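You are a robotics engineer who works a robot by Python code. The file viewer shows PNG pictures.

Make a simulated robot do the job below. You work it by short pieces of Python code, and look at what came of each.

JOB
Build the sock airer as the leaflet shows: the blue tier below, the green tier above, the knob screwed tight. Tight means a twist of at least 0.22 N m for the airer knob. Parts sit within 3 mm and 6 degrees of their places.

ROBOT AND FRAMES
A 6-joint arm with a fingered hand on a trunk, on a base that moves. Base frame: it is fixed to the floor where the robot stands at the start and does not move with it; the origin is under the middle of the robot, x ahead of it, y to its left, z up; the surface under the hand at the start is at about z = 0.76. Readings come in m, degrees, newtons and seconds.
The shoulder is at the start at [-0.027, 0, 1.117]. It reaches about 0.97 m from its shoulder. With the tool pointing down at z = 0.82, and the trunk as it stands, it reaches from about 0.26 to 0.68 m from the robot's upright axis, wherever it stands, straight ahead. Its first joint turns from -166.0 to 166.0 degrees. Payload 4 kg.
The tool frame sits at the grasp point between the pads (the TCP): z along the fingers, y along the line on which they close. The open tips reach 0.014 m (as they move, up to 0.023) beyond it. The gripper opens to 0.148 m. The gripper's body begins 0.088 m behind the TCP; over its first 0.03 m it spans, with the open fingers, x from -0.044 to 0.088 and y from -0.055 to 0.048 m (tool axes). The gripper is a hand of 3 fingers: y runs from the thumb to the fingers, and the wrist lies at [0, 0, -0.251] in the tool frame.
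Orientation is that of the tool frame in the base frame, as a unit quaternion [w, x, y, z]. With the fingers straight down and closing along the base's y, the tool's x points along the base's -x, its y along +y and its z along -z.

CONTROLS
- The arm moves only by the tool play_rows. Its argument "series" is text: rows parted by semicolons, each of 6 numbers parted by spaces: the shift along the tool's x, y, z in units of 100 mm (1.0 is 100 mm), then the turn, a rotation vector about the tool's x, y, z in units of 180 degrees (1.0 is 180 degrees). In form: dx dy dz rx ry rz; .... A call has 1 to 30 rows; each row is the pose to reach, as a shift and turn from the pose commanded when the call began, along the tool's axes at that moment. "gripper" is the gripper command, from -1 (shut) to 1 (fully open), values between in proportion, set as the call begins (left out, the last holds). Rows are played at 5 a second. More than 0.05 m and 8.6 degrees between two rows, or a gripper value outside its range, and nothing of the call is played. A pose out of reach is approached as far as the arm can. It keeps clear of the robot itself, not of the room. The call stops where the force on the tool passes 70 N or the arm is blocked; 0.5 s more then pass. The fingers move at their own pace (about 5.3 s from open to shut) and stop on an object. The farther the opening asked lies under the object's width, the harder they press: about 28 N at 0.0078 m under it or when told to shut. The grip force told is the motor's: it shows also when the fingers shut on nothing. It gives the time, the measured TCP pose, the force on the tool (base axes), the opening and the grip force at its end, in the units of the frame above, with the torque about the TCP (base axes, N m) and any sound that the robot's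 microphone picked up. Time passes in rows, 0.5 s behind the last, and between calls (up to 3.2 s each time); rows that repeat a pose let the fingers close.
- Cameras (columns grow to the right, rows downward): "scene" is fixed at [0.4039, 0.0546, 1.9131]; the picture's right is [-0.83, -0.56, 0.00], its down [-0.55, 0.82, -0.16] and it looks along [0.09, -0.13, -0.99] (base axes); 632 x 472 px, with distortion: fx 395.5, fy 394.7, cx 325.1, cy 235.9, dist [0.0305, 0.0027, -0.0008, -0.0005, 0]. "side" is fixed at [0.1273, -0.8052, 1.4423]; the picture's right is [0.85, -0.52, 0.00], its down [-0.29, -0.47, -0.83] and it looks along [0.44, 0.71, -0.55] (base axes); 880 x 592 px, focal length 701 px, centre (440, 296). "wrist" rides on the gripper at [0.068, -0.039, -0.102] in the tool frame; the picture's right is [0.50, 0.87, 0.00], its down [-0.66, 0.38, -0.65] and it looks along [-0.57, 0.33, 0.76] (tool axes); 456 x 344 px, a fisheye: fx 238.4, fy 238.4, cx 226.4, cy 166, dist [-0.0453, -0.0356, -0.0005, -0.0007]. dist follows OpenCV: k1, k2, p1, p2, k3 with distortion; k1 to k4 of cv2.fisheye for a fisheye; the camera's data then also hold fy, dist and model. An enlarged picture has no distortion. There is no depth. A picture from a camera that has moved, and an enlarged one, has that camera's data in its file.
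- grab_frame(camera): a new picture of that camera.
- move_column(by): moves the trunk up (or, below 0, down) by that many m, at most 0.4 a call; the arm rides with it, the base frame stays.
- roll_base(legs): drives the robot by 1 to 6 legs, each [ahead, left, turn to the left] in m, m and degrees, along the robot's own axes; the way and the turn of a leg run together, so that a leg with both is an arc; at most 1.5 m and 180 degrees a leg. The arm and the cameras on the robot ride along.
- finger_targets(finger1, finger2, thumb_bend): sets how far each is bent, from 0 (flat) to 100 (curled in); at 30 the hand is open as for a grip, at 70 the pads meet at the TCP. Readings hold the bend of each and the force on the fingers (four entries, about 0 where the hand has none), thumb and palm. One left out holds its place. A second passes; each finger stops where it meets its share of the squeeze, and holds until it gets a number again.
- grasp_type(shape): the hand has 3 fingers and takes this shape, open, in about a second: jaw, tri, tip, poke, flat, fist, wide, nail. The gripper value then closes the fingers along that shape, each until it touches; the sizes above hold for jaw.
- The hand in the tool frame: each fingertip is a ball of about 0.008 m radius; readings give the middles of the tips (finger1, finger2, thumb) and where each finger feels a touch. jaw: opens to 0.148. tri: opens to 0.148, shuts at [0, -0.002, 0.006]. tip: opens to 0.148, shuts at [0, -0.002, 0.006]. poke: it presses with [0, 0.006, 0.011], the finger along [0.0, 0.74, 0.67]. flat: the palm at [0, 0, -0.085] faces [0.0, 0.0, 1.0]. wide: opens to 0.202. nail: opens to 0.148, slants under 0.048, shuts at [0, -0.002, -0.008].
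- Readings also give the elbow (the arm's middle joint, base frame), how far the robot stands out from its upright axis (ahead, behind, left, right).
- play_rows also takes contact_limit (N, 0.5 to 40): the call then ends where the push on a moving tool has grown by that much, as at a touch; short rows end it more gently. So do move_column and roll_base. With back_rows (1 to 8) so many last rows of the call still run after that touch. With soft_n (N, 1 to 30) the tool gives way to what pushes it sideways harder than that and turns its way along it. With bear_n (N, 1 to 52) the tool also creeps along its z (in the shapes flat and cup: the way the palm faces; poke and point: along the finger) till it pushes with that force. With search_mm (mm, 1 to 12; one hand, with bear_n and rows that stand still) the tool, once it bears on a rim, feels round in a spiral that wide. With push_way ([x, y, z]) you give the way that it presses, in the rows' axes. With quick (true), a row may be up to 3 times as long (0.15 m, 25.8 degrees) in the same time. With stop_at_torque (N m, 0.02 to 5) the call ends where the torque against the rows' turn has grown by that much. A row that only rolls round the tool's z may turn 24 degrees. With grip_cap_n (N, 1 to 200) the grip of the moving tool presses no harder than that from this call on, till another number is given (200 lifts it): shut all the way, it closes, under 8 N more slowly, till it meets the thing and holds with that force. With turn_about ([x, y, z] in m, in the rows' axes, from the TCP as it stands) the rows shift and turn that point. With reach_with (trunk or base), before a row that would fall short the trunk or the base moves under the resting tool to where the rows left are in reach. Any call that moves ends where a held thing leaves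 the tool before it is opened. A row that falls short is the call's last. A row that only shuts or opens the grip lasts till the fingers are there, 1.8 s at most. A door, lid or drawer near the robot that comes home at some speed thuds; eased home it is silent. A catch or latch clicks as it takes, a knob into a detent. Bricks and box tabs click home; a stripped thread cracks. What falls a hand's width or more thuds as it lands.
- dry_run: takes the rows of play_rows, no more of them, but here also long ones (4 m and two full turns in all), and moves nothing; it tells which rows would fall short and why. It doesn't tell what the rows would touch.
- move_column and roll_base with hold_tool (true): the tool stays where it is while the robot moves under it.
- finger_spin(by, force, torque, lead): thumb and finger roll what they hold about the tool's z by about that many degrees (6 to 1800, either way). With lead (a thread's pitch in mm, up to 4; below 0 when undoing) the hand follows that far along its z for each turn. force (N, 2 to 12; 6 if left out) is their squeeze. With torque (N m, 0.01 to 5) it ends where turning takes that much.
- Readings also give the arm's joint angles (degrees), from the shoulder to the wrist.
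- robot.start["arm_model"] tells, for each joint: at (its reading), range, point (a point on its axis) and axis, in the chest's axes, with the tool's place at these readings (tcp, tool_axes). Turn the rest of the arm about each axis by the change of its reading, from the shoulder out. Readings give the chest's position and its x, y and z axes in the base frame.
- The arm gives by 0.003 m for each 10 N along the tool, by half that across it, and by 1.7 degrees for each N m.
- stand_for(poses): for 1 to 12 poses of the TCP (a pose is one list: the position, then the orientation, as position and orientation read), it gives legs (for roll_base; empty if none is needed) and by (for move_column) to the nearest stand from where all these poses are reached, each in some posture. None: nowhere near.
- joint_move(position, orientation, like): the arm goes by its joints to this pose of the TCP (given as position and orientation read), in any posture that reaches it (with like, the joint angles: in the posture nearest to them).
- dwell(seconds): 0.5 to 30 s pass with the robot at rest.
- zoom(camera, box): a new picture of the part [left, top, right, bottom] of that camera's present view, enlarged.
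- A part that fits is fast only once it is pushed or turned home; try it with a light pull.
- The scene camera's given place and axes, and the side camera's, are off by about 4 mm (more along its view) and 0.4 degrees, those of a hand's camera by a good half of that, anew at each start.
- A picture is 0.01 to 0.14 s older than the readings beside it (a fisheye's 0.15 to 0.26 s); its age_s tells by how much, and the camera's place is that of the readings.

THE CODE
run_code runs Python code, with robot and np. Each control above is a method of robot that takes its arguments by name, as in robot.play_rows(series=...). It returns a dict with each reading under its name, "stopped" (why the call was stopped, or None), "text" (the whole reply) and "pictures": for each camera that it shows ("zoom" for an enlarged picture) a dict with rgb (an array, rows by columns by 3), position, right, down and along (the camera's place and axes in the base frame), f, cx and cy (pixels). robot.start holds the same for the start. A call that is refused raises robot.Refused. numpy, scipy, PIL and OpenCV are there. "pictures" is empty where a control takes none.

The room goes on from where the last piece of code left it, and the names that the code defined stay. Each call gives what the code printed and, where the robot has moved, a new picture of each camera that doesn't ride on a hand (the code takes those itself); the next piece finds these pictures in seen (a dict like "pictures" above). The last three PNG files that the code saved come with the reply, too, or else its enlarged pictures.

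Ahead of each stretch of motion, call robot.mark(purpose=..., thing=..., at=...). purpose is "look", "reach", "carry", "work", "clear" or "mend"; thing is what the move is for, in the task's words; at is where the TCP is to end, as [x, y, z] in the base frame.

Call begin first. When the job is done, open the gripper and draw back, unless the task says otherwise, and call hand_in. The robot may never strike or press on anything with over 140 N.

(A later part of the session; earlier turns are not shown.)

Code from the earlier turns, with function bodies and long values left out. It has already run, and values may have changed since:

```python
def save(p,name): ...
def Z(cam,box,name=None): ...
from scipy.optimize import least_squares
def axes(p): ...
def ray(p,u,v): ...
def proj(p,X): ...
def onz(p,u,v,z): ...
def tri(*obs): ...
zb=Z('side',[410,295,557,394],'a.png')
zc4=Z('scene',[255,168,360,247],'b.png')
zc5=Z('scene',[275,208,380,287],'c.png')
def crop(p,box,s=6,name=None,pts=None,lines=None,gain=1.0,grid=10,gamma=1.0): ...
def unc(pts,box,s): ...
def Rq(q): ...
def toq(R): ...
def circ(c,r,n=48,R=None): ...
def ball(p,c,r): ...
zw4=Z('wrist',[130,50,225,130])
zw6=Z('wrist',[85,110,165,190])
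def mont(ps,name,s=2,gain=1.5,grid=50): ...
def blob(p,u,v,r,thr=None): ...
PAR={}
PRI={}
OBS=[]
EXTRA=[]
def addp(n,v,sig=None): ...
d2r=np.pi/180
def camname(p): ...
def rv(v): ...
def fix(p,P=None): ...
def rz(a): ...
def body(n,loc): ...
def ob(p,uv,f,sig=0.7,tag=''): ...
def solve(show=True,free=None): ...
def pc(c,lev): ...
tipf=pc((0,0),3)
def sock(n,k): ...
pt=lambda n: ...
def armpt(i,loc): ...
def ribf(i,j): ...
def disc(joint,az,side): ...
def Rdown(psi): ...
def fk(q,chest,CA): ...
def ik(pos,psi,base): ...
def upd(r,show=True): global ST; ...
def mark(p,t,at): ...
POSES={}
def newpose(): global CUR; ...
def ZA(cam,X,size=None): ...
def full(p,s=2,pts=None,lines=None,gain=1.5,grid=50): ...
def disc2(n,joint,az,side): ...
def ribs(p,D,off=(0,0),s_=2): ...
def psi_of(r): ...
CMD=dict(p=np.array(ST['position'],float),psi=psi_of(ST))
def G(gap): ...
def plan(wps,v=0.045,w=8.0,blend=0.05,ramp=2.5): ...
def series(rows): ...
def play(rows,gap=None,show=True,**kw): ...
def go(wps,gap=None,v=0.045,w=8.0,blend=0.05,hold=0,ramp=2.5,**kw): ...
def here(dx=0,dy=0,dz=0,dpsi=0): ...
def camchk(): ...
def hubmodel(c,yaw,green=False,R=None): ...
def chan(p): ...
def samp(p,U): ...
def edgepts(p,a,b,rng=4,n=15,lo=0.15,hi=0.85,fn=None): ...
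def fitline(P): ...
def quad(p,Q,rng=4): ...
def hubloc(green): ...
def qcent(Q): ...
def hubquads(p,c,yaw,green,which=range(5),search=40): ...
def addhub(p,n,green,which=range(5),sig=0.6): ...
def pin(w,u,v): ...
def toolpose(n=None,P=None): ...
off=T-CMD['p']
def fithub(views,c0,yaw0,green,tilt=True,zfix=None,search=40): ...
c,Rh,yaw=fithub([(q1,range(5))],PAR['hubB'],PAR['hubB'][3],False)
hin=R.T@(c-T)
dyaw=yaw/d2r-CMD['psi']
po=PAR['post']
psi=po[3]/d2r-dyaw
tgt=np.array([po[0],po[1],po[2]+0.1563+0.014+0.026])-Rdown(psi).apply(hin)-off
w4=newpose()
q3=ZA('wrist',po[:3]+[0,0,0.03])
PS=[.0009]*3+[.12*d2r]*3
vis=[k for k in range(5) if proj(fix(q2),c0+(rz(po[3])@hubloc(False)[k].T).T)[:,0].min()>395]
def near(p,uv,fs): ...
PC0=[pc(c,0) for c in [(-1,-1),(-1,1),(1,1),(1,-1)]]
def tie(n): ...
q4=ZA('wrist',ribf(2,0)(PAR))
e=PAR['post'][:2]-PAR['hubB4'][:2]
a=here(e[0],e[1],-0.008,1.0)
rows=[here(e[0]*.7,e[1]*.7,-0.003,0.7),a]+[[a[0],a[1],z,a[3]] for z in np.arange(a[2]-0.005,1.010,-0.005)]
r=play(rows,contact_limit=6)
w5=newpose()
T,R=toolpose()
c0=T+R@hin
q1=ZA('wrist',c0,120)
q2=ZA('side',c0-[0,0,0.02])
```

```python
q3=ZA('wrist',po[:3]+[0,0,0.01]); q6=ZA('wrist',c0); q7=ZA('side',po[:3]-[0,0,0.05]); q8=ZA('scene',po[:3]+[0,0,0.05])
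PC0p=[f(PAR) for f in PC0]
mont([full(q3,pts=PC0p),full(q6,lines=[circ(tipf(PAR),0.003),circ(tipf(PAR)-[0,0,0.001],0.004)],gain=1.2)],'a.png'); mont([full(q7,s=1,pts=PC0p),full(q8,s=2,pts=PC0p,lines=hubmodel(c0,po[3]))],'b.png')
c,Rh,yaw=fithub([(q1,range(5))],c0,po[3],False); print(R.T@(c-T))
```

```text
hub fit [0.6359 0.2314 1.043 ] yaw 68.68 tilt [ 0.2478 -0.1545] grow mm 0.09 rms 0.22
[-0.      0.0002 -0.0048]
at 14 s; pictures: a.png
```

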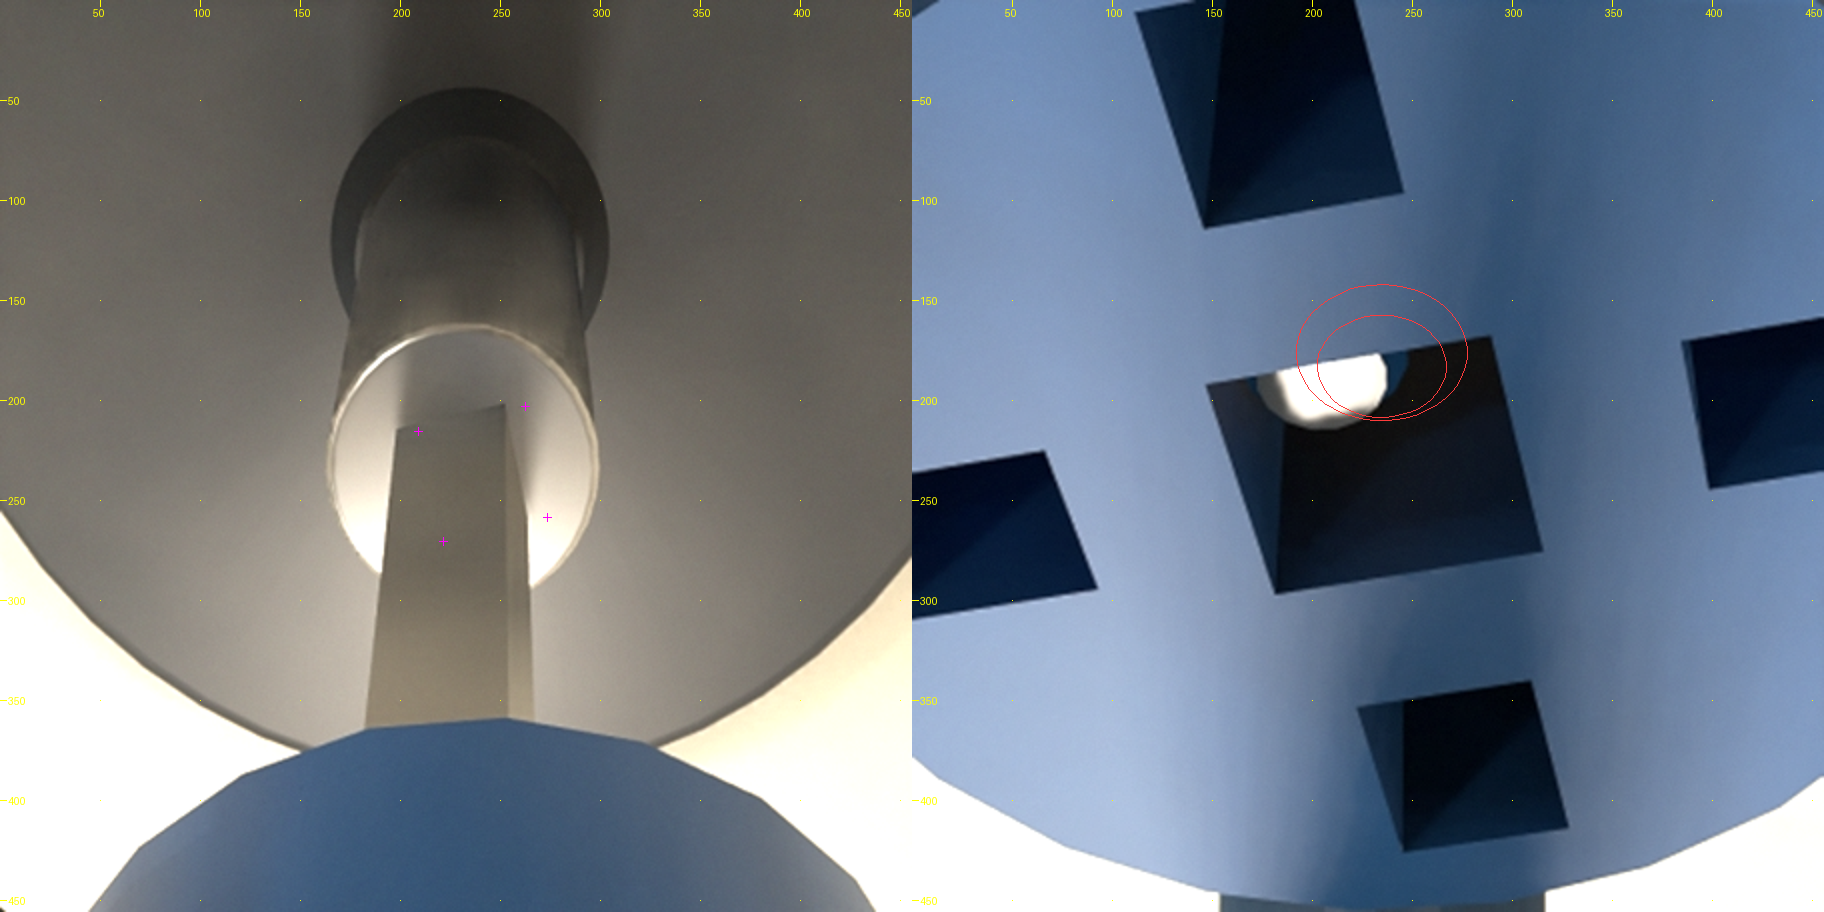

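View /workdir/runs/start0/b.png

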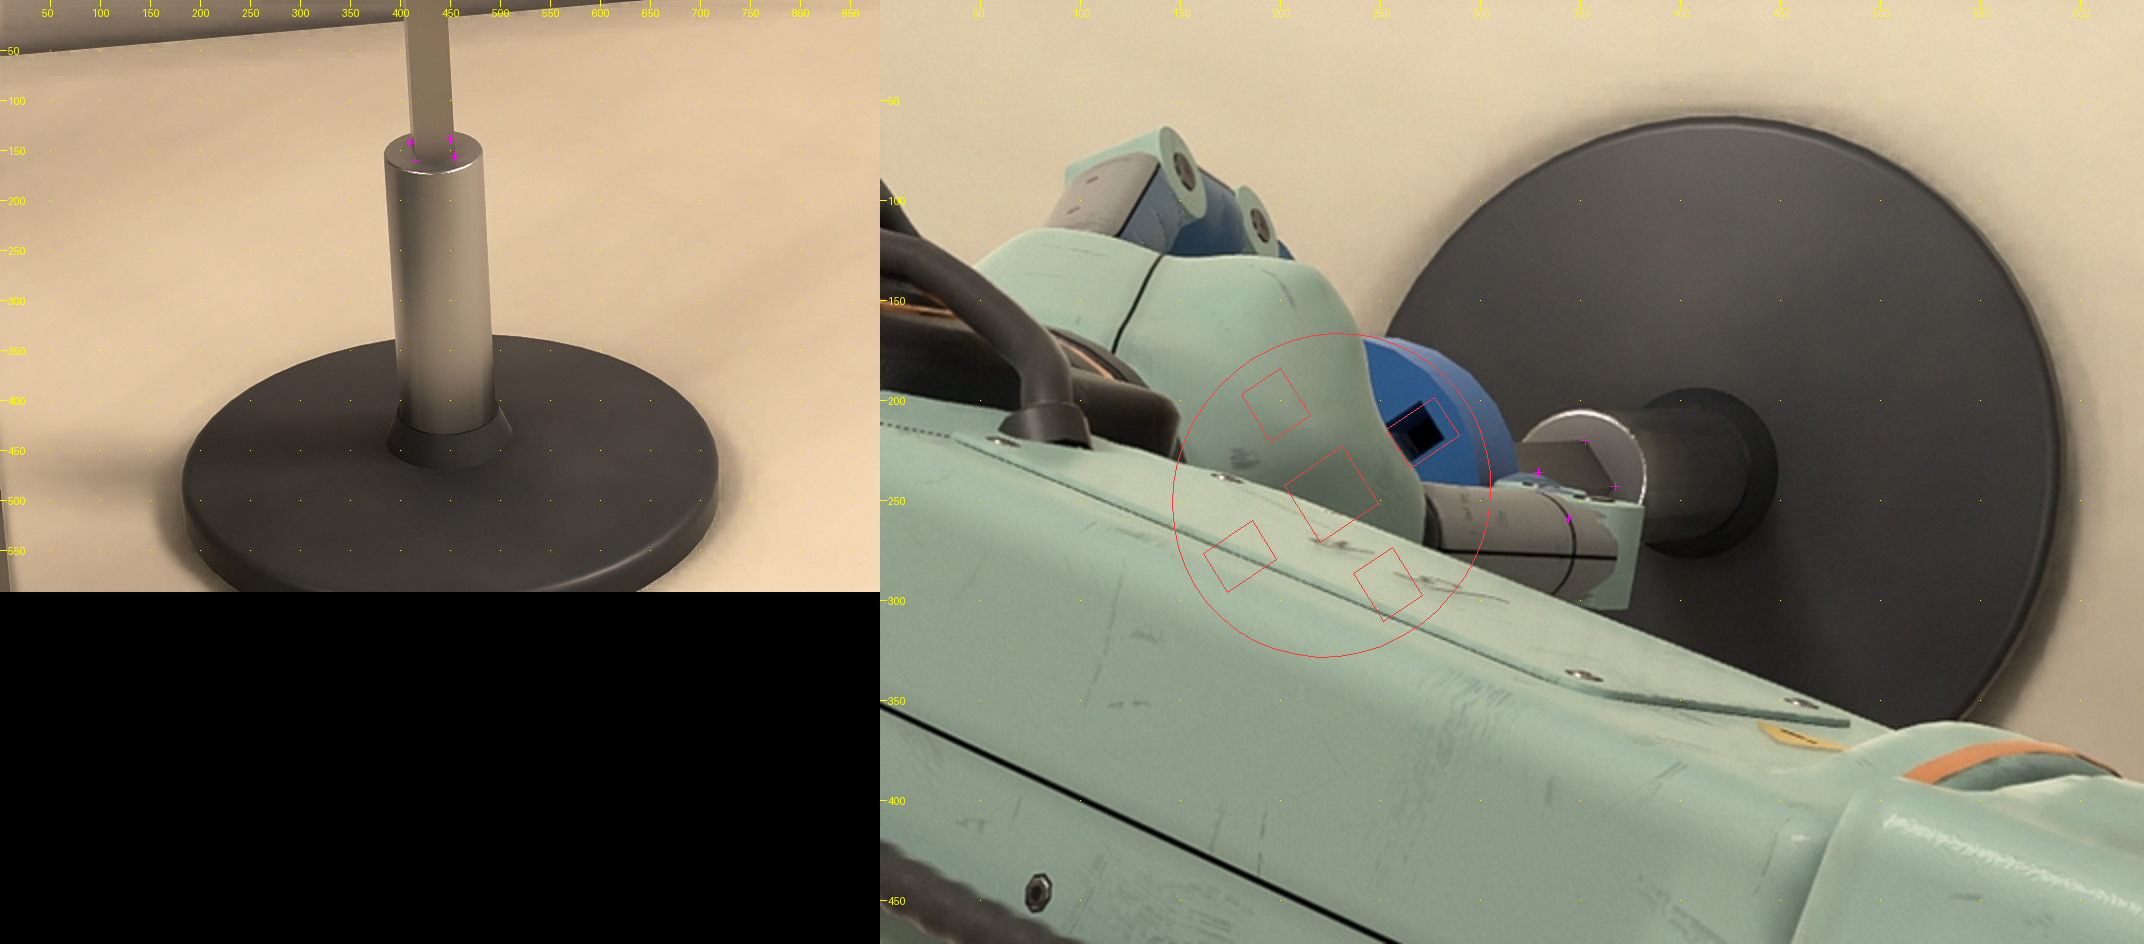

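```python
import re
CMD.update(p=np.array([a[0],a[1],1.0378]),psi=a[3])
def play(rows,gap=None,show=True,**kw):
    rows=np.array(rows,float); assert len(rows)<=30,len(rows)
    if gap is not None: kw['gripper']=G(gap)
    start=np.r_[CMD['p'],CMD['psi']]
    r=robot.play_rows(series=series(rows),**kw); m=np.array(r['position'],float)
    if r['stopped'] and "row's line" in r['stopped']:
        k=int(re.search(r'row (\d+)',r['stopped']).group(1)); A=np.vstack([start,rows])[:k+1]; best=None
        for u,v in zip(A[:-1],A[1:]):
            d=(v-u)[:3]
            if d@d<1e-12: continue
            t=np.clip((m-u[:3])@d/(d@d),0,1); q=u+t*(v-u); e=np.linalg.norm(q[:3]-m)
            if best is None or e<best[0]: best=(e,q)
        CMD.update(p=best[1][:3].copy(),psi=best[1][3])
    elif r['stopped'] or any(k in kw for k in ('bear_n','soft_n')): CMD.update(p=m,psi=psi_of(r))
    else: CMD.update(p=rows[-1,:3].copy(),psi=rows[-1,3])
    upd(r,show)
    if show: print('    meas-cmd mm',(m-CMD['p'])*1000,'J',r['joint angles'],'chest z',r['chest position'][2])
    return r
OBS[:]=[o for o in OBS if not(o[4]=='hubB4' and camname(o[0])=='side')]
EXTRA[:]=EXTRA[:1]
for k,sg in (('p1',.0015),('p2',.002),('p4',.003)): PRI[k]=(np.zeros(6),np.array([sg]*3+PS[3:]))
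addp('p5',np.zeros(6),PS)
def upright(n): EXTRA.append(lambda P:toolpose(n,P)[1][:2,2]/(0.15*d2r))
for n in ('p3','p5'): tie(n)
for n in ('p1','p2','p3','p4','p5'): upright(n)
addp('hubB5',np.r_[c,yaw]); addhub(q1,'hubB5',False)
vis=[k for k in range(5) if proj(fix(q2),c0+(rz(po[3])@hubloc(False)[k].T).T)[:,0].min()>400]; addhub(q2,'hubB5',False,vis)
for q in [(397,429),(505,404)]:
    uv=unc([q],(0,0),2)[0]; ob(q3,uv,near(q3,np.array(uv)+[10,0],PC0),0.8,'post')
ob(q6,(209,187.5),tipf,3,'tip')
solve(['scene','side','wrist','post','postdim','hubB5','hubG','armz','p0','p1','p2','p3','p4','p5'])
print('hub-post mm',(PAR['hubB5'][:2]-PAR['post'][:2])*1000,(PAR['hubB5'][3]-PAR['post'][3])/d2r); print(toolpose()[0]-CMD['p'],toolpose()[1][:,2]); print(w4['age_s'],w5['age_s'])
```

```text
hubB5 shift [ 0 -1]
hubB5 shift [2 1]
rms 0.3399248982437108
scene [-0.0031 -0.0022 -0.0062 -0.0033 -0.0055 -0.0007] +- [0.0018 0.0014 0.0024 0.0012 0.0016 0.0014]
side [ 0.0015 -0.0005  0.0011 -0.0013  0.0066  0.0026] +- [0.0016 0.0021 0.0018 0.0014 0.0015 0.0009]
wrist [ 0.0005 -0.0015  0.0003 -0.0001  0.004   0.0006] +- [0.0003 0.0014 0.0016 0.0012 0.0017 0.0014]
post [0.6341 0.2302 0.8797 1.2018] +- [0.0007 0.0006 0.0023 0.0089]
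postdim [0.006  0.1314 0.1365 0.1563 0.004 ] +- [0.     0.0003 0.0003 0.0003 0.0001]
hubB5 [0.6358 0.2317 1.0423 1.1991] +- [0.0007 0.0006 0.0022 0.0033]
hubG [ 0.3687 -0.2935  0.7952  0.5417] +- [0.0007 0.0007 0.0022 0.0024]
armz [0.8026] +- [0.0023]
p0 [ 0.001  -0.0002  0.0002  0.0003 -0.0013  0.0009] +- [0.0006 0.0008 0.0006 0.0015 0.0013 0.0016]
p1 [-0.0021  0.0001 -0.0006  0.0012  0.0015  0.0019] +- [0.0006 0.0007 0.0006 0.0013 0.0012 0.0015]
p2 [-0.0001 -0.0001  0.0012  0.0001 -0.0007 -0.0007] +- [0.0007 0.0007 0.0007 0.0016 0.0015 0.0015]
p3 [ 0.0009  0.0012  0.      0.0015 -0.0009 -0.0008] +- [0.0006 0.0007 0.0006 0.0017 0.0016 0.002 ]
p4 [-0.0019 -0.0013  0.0003  0.0005  0.0002 -0.0002] +- [0.001  0.0009 0.0027 0.0016 0.0016 0.0021]
p5 [-0.      0.0003 -0.0009 -0.0003 -0.0004  0.0003] +- [0.0006 0.0006 0.0006 0.0013 0.0012 0.002 ]
hub-post mm [1.6601 1.5551] -0.1559125294209939
[-0.0012 -0.0007 -0.0005] [ 0.0007 -0.0014 -1.    ]
0.222 0.236
at 14 s; pictures: none, as the robot has not moved
```

```python
a=here(-0.0017,-0.00155,0,0.15)
rows=[a]+[[a[0],a[1],z,a[3]] for z in np.r_[a[2]-0.002,np.linspace(a[2]-0.006,0.956,17)]]
r=play(rows,contact_limit=7); print(r['finger forces'])
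w6=newpose(); camchk(); T,R=toolpose(); c0=T+R@hin
q2=ZA('side',c0+[0,0,0.01],220); mont([full(w6),full(q2,s=1)],'a.png')
```

```text
t 18.2 pos [0.6339, 0.2316, 0.9553] psi 116.24 zax [-0.0011 -0.0017 -1.    ] F [-1.7, -2.6, 0.8] T [-0.02, 0.02, -0.04] gap 0.0545 gf 19.7 stop None
    {'touch': [[0.0249, 0.0165, 0.0055], [-0.0264, 0.0155, 0.0053], [-0.0002, -0.0285, 0.0051]], "joints allow a turn about the tool's z of": [180.0, -160.0]}
    meas-cmd mm [-1.2825  0.8498 -0.7   ] J [-30.4, 25.3, 0.0, 100.4, -5.7, 47.6, -7.4] chest z 1.1211
[17.2, 18.9, 0.0, 0.0, 19.6, 0.1]
p6 tcp by cam [0.6337 0.2303 0.9559] reading [0.6339 0.2316 0.9553] cmd [0.6352 0.2308 0.956 ] zax [-0.0022 -0.0026 -1.    ] psi 116.34419284534756
at 18 s; pictures: scene, side, a.png
```

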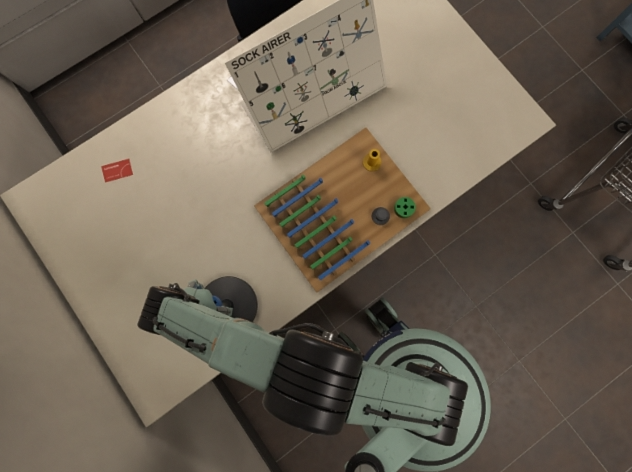

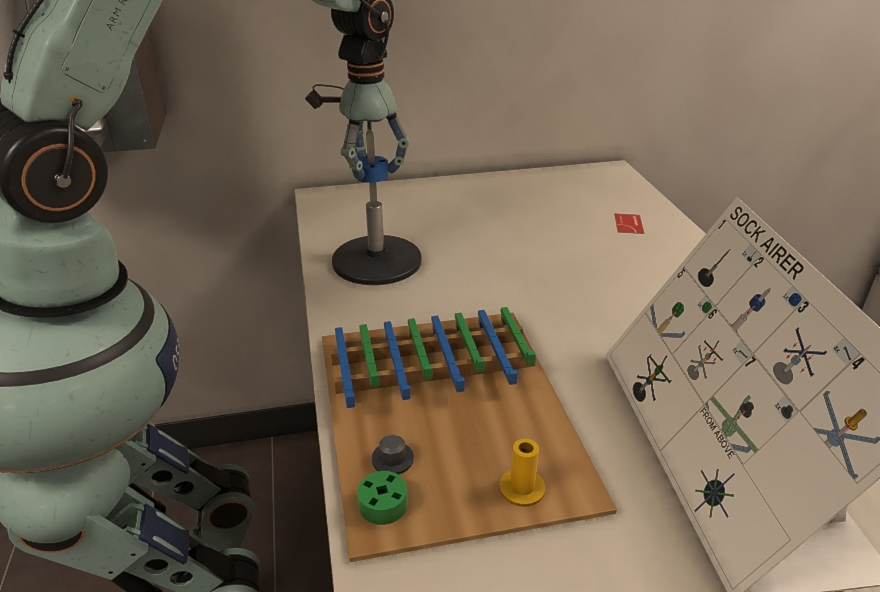

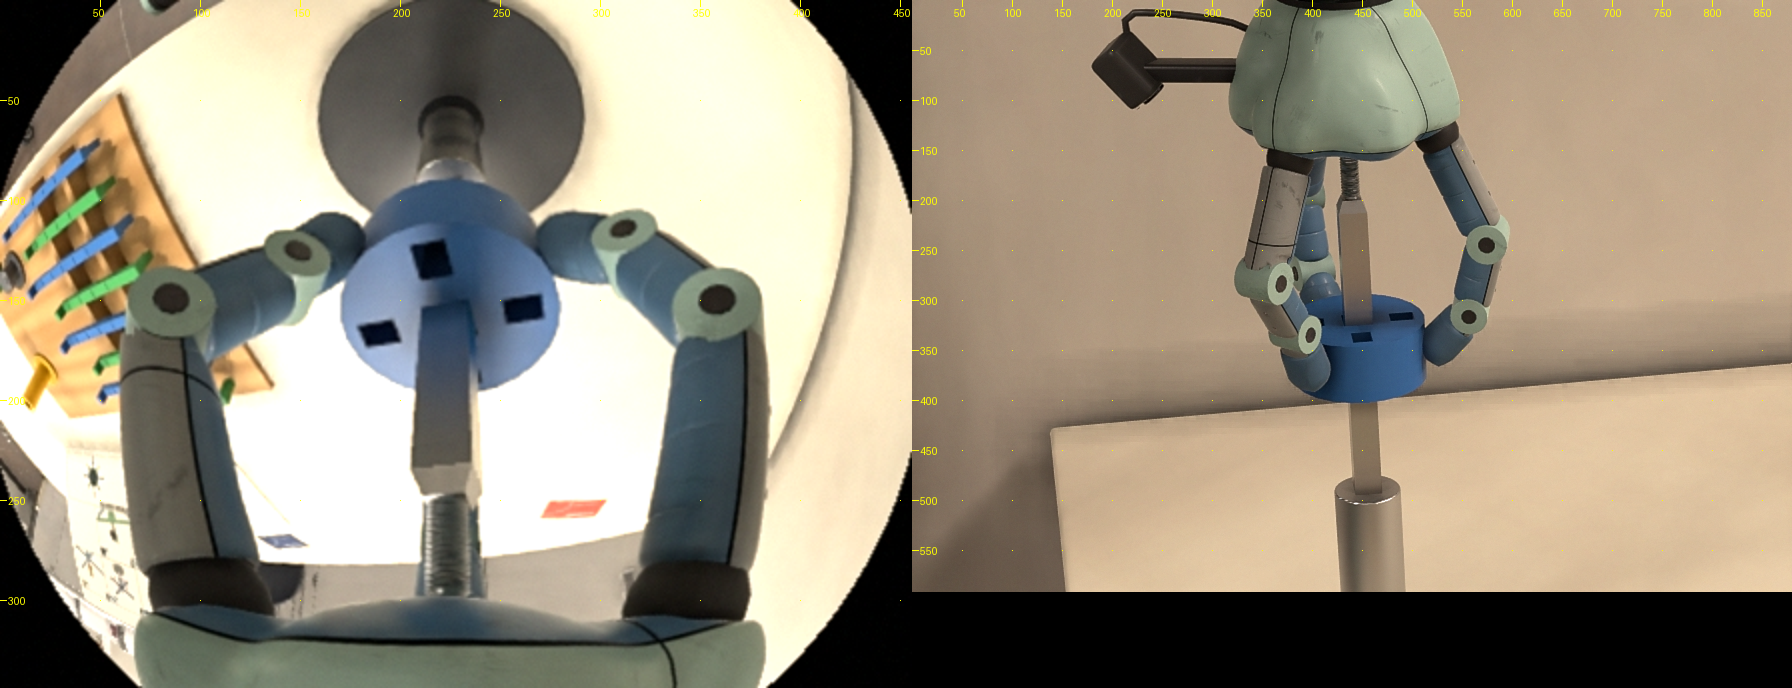

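```python
mark('clear','blue hub',[CMD['p'][0],CMD['p'][1],1.07])
r=play([here()],gap=0.066); print(r['text'])
w7=newpose(); camchk(); po=PAR['post']; c0=po[:3]+[0,0,0.026]
q1=ZA('wrist',c0,96); q2=ZA('side',c0); q3=ZA('wrist',tipf(PAR)-[0,0,0.025])
PC1=[pc(c,1) for c in [(-1,-1),(-1,1),(1,1),(1,-1)]]
mont([full(q1,lines=hubmodel(c0,po[3])),full(q2,s=1,lines=hubmodel(c0,po[3]))],'a.png'); mont([full(q3,pts=[f(PAR) for f in PC1],gain=1)],'b.png')
```

```text
t 19.4 pos [0.635, 0.2318, 0.9543] psi 116.24 zax [ 0.  0. -1.] F [-0.8, 0.1, 0.4] T [0.01, 0.06, 0.02] gap 0.0654 gf 0.1 stop None
    {'mean force': [-0.09, -1.32, 0.37], "joints allow a turn about the tool's z of": [180.0, -160.0]}
    meas-cmd mm [-0.1825  1.0498 -1.7   ] J [-30.4, 25.3, 0.0, 100.4, -5.7, 47.4, -7.5] chest z 1.1211
t: 19.4
position: [0.635, 0.2318, 0.9543]
orientation: [0.0, 0.528, 0.849, 0.0]
ft_force: [-0.8, 0.1, 0.4]
mean force: [-0.09, -1.32, 0.37]
wrist_torque: [0.01, 0.06, 0.02]
finger_gap: 0.0654
gripper_force: 0.1
shape: jaw
bend: [53.0, 53.0, 52.0]
finger forces: [0.1, 0.0, 0.0, 0.0, 0.0, 0.0]
fingertips: [[0.0347, 0.0218, 0.0063], [-0.0357, 0.0205, 0.0067], [0.0001, -0.0399, 0.0047]]
joint angles: [-30.4, 25.3, 0.0, 100.4, -5.7, 47.4, -7.5]
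elbow: [0.3656, 0.1449, 1.4117]
joints allow a turn about the tool's z of: [180.0, -160.0]
trunk travel left (down, up): [-0.267, 0.05]
robot x, y, heading: [0.1611, 0.1013, -15.1]
stands out: [0.493, 0.283, 0.354, 0.26]
chest position: [0.1087, 0.1137, 1.1211]
chest axes: [[0.9557, -0.259, -0.1401], [0.2616, 0.9652, 0.0], [0.1352, -0.0366, 0.9901]]
p7 tcp by cam [0.6348 0.2309 0.9563] reading [0.635  0.2318 0.9543] cmd [0.6352 0.2308 0.956 ] zax [ 0.0009 -0.0009 -1.    ] psi 116.3567368591348
at 19 s; pictures: scene, side, a.png, b.png
```

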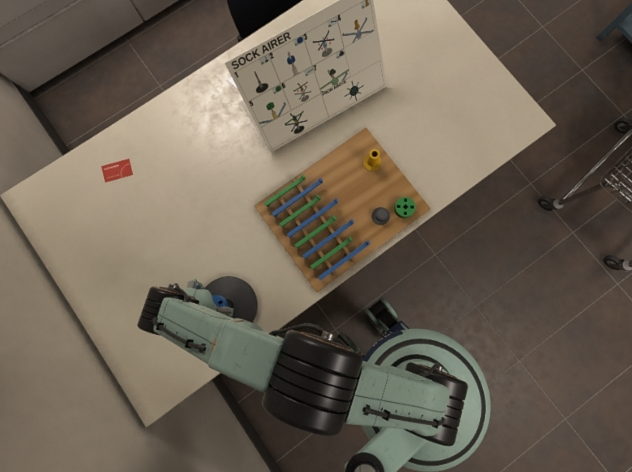

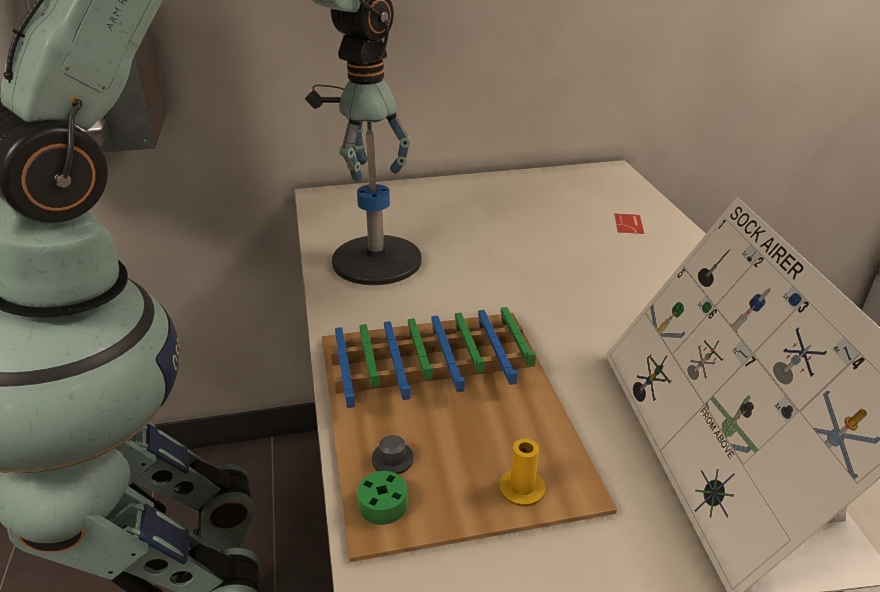

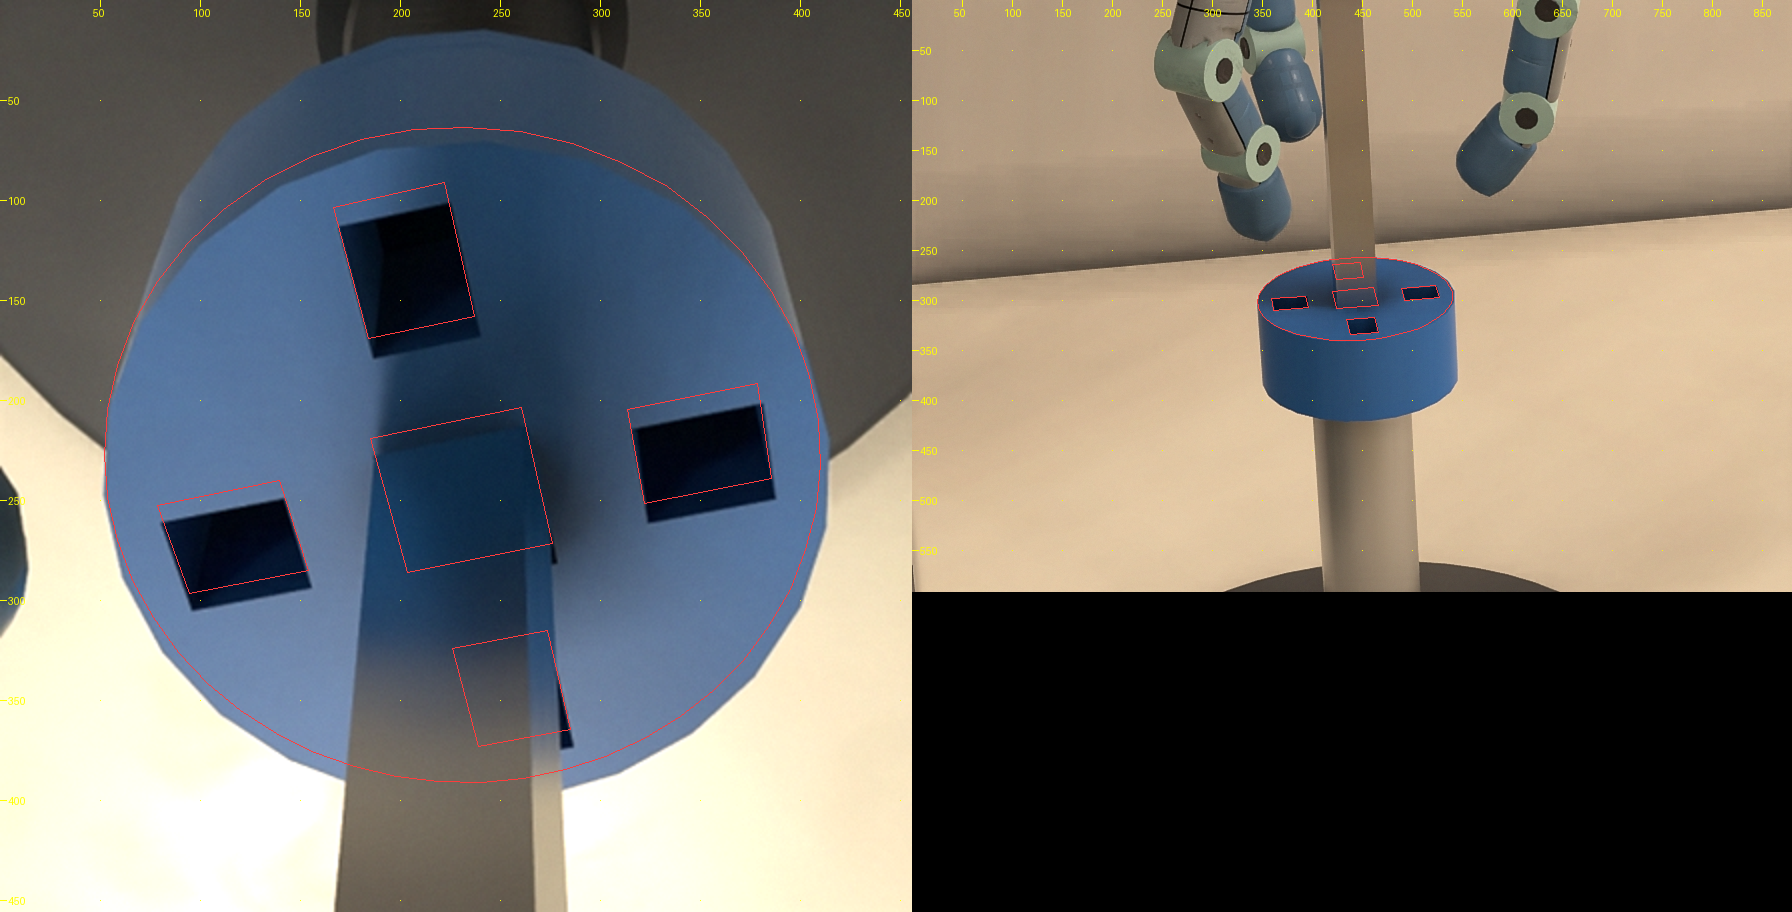

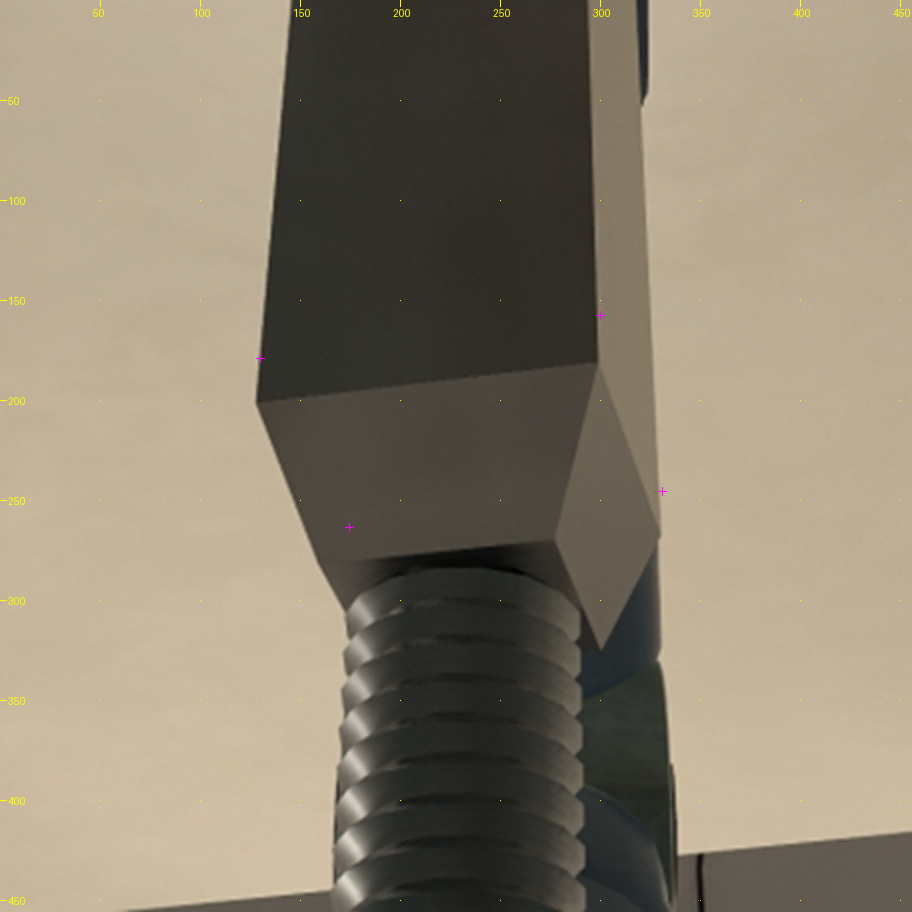

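```python
def visible(p,c,yaw,green,test): return [k for k in range(1,5) if test(proj(fix(p),np.array(c[:3])+(rz(yaw)@hubloc(green)[k].T).T).mean(0))]
addp('p7',np.zeros(6),PS); tie('p7'); upright('p7'); addp('HB',np.r_[c0,po[3]])
addhub(q1,'HB',False,visible(q1,c0,po[3],False,lambda u:u[1]<310)); addhub(q2,'HB',False,visible(q2,c0,po[3],False,lambda u:u[1]>280))
for q in [(256,403),(598,362),(661,535)]:
    uv=np.array(unc([q],(0,0),2)[0]); ob(q3,uv,near(q3,uv-[0,22],PC1),1.2,'post')
solve(['wrist','post','postdim','HB','armz','p7']+['arm%d'%i for i in range(8)]); print(toolpose()[0]-CMD['p'])
def toarm(i,X): a=PAR['arm%d'%i]; return rz(-a[2])@(X-np.array([a[0],a[1],PAR['armz'][0]]))
def onplane(p,uv,i,axis,val):
    o,d=ray(fix(p),*uv); o2=toarm(i,o); d2=toarm(i,o+d)-o2; return (o2+d2*(val-o2[axis])/d2[axis])*1000
for p,i,qs in [(zw4,0,[(1511,296),(1548,337)]),(zw4,2,[(1255,547),(1292,582)]),(zw6,5,[(1412,300),(1447,330)]),(zw6,7,[(1226,482),(1261,507)])]:
    print(i,[onplane(p,uv,i,1,-0.004) for uv in unc(qs,(-456,0),2)])
print([onplane(zb,uv,7,1,-0.004) for uv in unc([(597,383),(641,470)],(395,60),4)],[onplane(zb,uv,6,1,-0.004) for uv in unc([(57,447),(96,537)],(395,60),4)])
print('ends',[onplane(zc5,uv,2,2,-0.001) for uv in unc([(64,790)],(150,30),3)],[onplane(zc5,uv,i,2,0.012) for i,uv in zip((2,1),unc([(938,143),(903,462)],(150,30),3))])
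print('rails',[onplane(zc4,uv,7,2,-0.0105) for uv in unc([(47,350),(93,320),(370,123),(415,93)],(100,30),3)])
def box(x0,x1,y,z0,z1):
    a=[[x0,-y],[x1,-y],[x1,y],[x0,y],[x0,-y]]
    return [np.array([q+[z] for q in a]) for z in (z0,z1)]+[np.array([q+[z0],q+[z1]]) for q in a[:4]]
def armlines(green): 
    e=0.09 if green else 0.125
    return box(-0.047,e,0.005,-0.0005,-0.0105)+box(-0.045,-0.035,0.004,-0.0105,-0.0275)
AL=[np.array([armpt(i,q)(PAR) for q in L]) for i in range(8) for L in armlines(i%2)]
mont([full(zw6,s=3,lines=AL)],'a.png'); mont([full(zb,lines=AL)],'b.png')
```

```text
HB shift [2 9]
HB shift [0 0]
rms 0.33579686586062657
wrist [ 0.0005 -0.0016  0.0003 -0.0001  0.0037  0.0008] +- [0.0003 0.0014 0.0016 0.0011 0.0016 0.0013]
post [0.6345 0.2301 0.8797 1.2012] +- [0.0006 0.0005 0.0022 0.0062]
postdim [0.006  0.1315 0.1365 0.1563 0.004 ] +- [0.     0.0003 0.0003 0.0003 0.0001]
HB [0.6348 0.2304 0.9056 1.1966] +- [0.0006 0.0005 0.0022 0.0038]
armz [0.8026] +- [0.0022]
p7 [-0.0003  0.0005 -0.0011  0.0005  0.0007  0.0001] +- [0.0005 0.0005 0.0005 0.0016 0.0015 0.002 ]
arm0 [ 0.4429 -0.0242 -1.9121] +- [0.0006 0.0006 0.004 ]
arm1 [ 0.479  -0.0374 -1.9183] +- [0.0006 0.0006 0.0044]
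arm2 [ 0.5148 -0.0503 -1.9167] +- [0.0006 0.0006 0.0034]
arm3 [ 0.5505 -0.0632 -1.9161] +- [0.0006 0.0006 0.0041]
arm4 [ 0.5863 -0.0759 -1.9181] +- [0.0006 0.0006 0.0036]
arm5 [ 0.6219 -0.0887 -1.915 ] +- [0.0006 0.0006 0.0041]
arm6 [ 0.6578 -0.1016 -1.9168] +- [0.0006 0.0006 0.0044]
arm7 [ 0.6935 -0.1145 -1.9143] +- [0.0007 0.0006 0.0066]
[-0.0007  0.0007 -0.0009]
0 [array([-36.1655,  -4.    , -25.3923]), array([-45.832 ,  -4.    , -25.1595])]
2 [array([-36.7741,  -4.    , -27.1265]), array([-46.5141,  -4.    , -26.8735])]
5 [array([-37.1761,  -4.    , -28.1955]), array([-46.328 ,  -4.    , -27.1133])]
7 [array([-37.1868,  -4.    , -27.8253]), array([-46.304 ,  -4.    , -27.3038])]
[array([-45.3031,  -4.    , -26.0445]), array([-34.8235,  -4.    , -25.9255])] [array([-46.0659,  -4.    , -26.256 ]), array([-35.7437,  -4.    , -26.4165])]
ends [array([-47.6666,  -0.362 ,  -1.    ])] [array([124.4244,  -0.0452,  12.    ]), array([89.3465,  0.276 , 12.    ])]
rails [array([ -5.6011,  16.9383, -10.5   ]), array([  3.4131,  16.6126, -10.5   ]), array([ 59.5708,  16.9179, -10.5   ]), array([ 68.5405,  16.6885, -10.5   ])]
at 19 s; pictures: a.png, b.png
```

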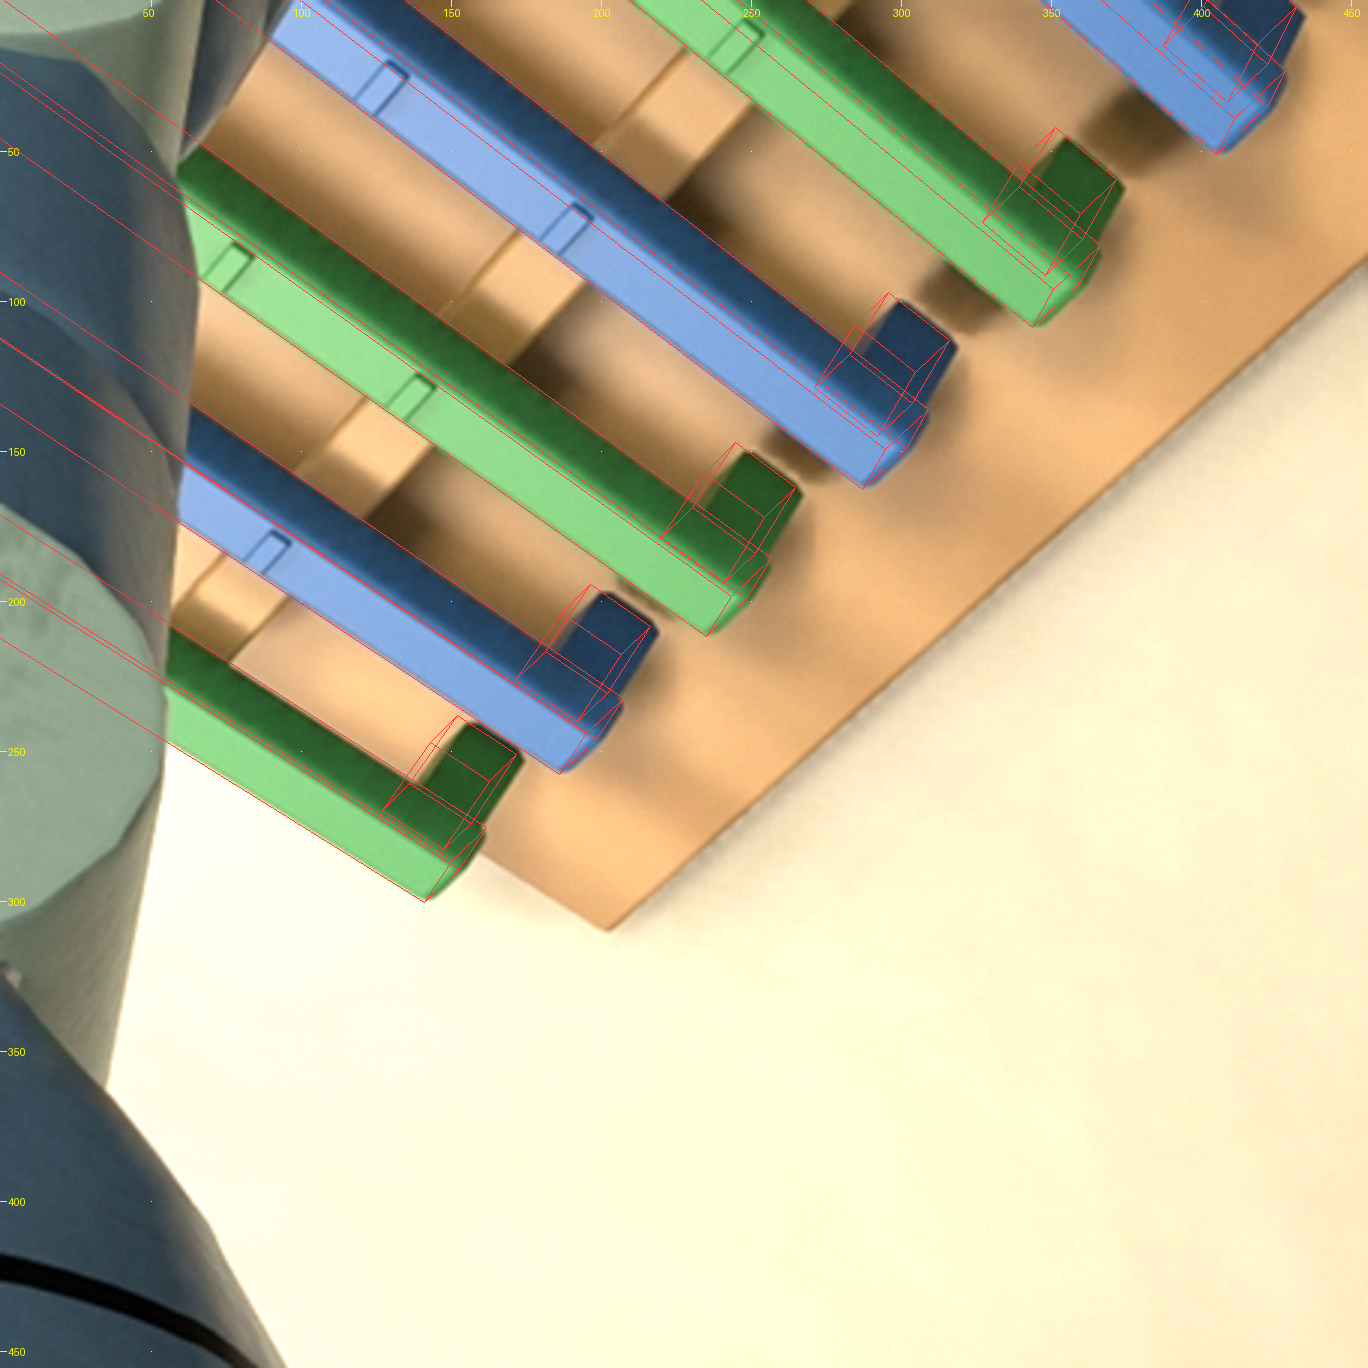

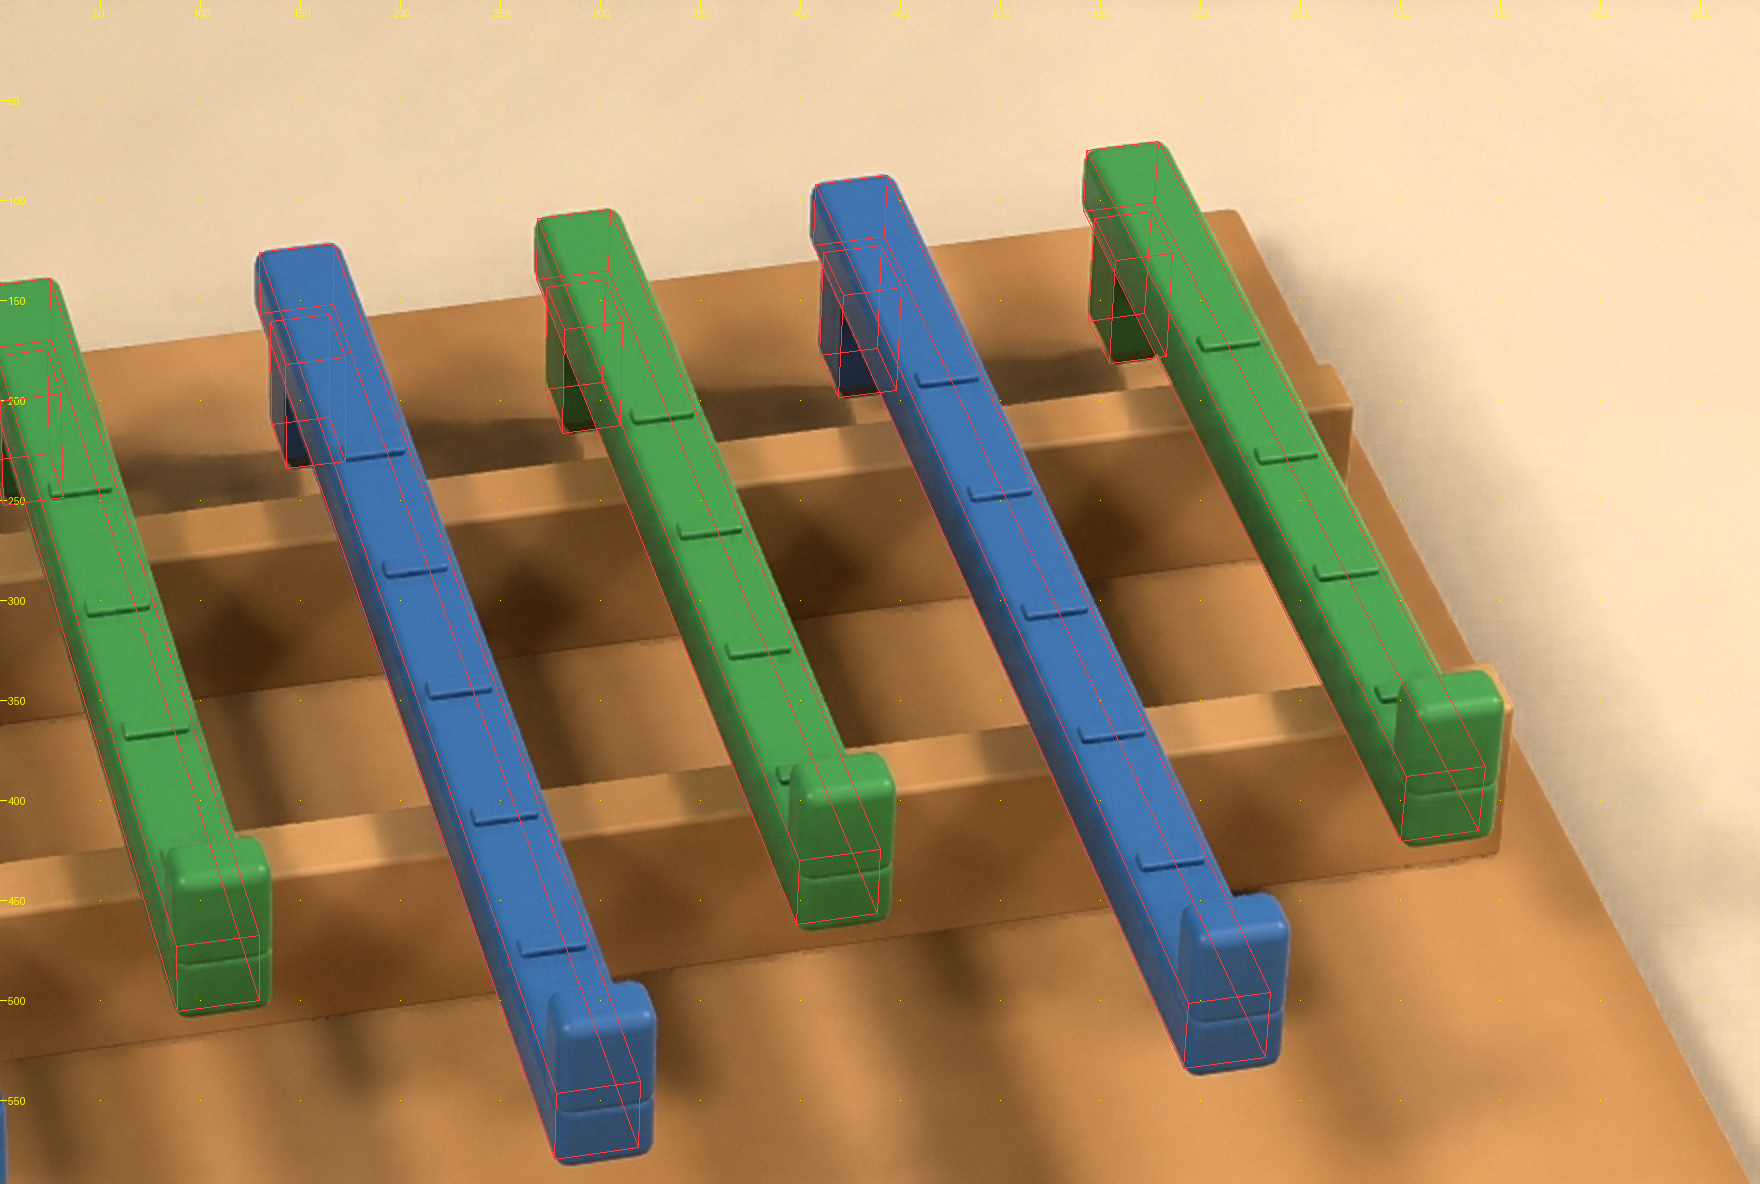

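```python
OFF_RACK=np.array([-0.0005,0.0005,0.0003]); OFF_POST=np.array([-0.0009,0.0002,-0.0007])
GX,GY,GZ=0.0315,-0.0055,-0.0042   # grip place on the arm; bar's y in the tool; tip centre under the rib top
def graspfor(a,z):
    psi=(a[2]/d2r+180); c=np.array([a[0],a[1],z])+rz(a[2])@np.array([GX,0,GZ]); return c-Rdown(psi).apply([0,GY,0.006]),psi
gp,gpsi=graspfor(PAR['arm6'],PAR['armz'][0]); gp=gp-OFF_RACK; print(gp,gpsi)
rows=plan([here(dz=0.135),[gp[0],gp[1]+0.02,0.93,gpsi+3],[gp[0],gp[1],gp[2]+0.025,gpsi]],blend=0.035); print(len(rows))
k=int(np.argmax(rows[:,2])); print(rows[:k+3])
mark('reach','blue arm',gp)
r=play(np.vstack([rows,rows[-1:]]),gap=0.028); print(r['fingertips'])
def armlines(green): 
    e=0.093 if green else 0.128
    return box(-0.048,e,0.006,-0.0005,-0.0095)+box(-0.046,-0.036,0.004,-0.0095,-0.0262)
AL=[np.array([armpt(i,q)(PAR) for q in L]) for i in range(8) for L in armlines(i%2)]
w=newpose(); camchk(); q1=ZA('wrist',armpt(6,[-0.02,0,0])(PAR),110); q2=ZA('side',gp+[0,0,0.02]); q3=ZA('wrist',armpt(6,[0.035,0,0])(PAR),130)
allrib=[ribf(i,j)(PAR) for i in range(8) for j in range(5-i%2)]
mont([full(w),full(q2,s=1)],'a.png'); mont([full(q1,lines=AL),full(q3,pts=allrib)],'b.png')
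```

```text
[ 0.6528 -0.1336  0.8041] 70.17392581660442
16
[[  0.6352   0.2308   0.9701 116.614 ]
 [  0.6352   0.2308   0.9984 116.614 ]
 [  0.6352   0.2308   1.0407 116.614 ]
 [  0.6357   0.2208   1.0795 115.3642]
 [  0.6377   0.1812   1.0678 110.3673]
 [  0.6397   0.1429   1.0499 105.5312]]
t 23.1 pos [0.6509, -0.1356, 0.8279] psi 70.30 zax [ 0.0012 -0.0016 -1.    ] F [0.3, 0.6, 0.4] T [-0.01, -0.01, 0.0] gap 0.0281 gf 0.1 stop None
    {"joints allow a turn about the tool's z of": [180.0, -160.0]}
    meas-cmd mm [-1.8943 -1.9597 -1.2359] J [9.9, 43.5, 0.0, 88.8, 2.2, 39.6, -7.0] chest z 1.1211
[[0.0195, 0.0111, 0.006], [-0.0191, 0.0112, 0.0059], [-0.0001, -0.022, 0.0057]]
p8 tcp by cam [ 0.6513 -0.1347  0.8298] reading [ 0.6509 -0.1356  0.8279] cmd [ 0.6528 -0.1336  0.8291] zax [ 0.0007  0.0006 -1.    ] psi 70.35033104458896
at 23 s; pictures: scene, side, a.png, b.png
```

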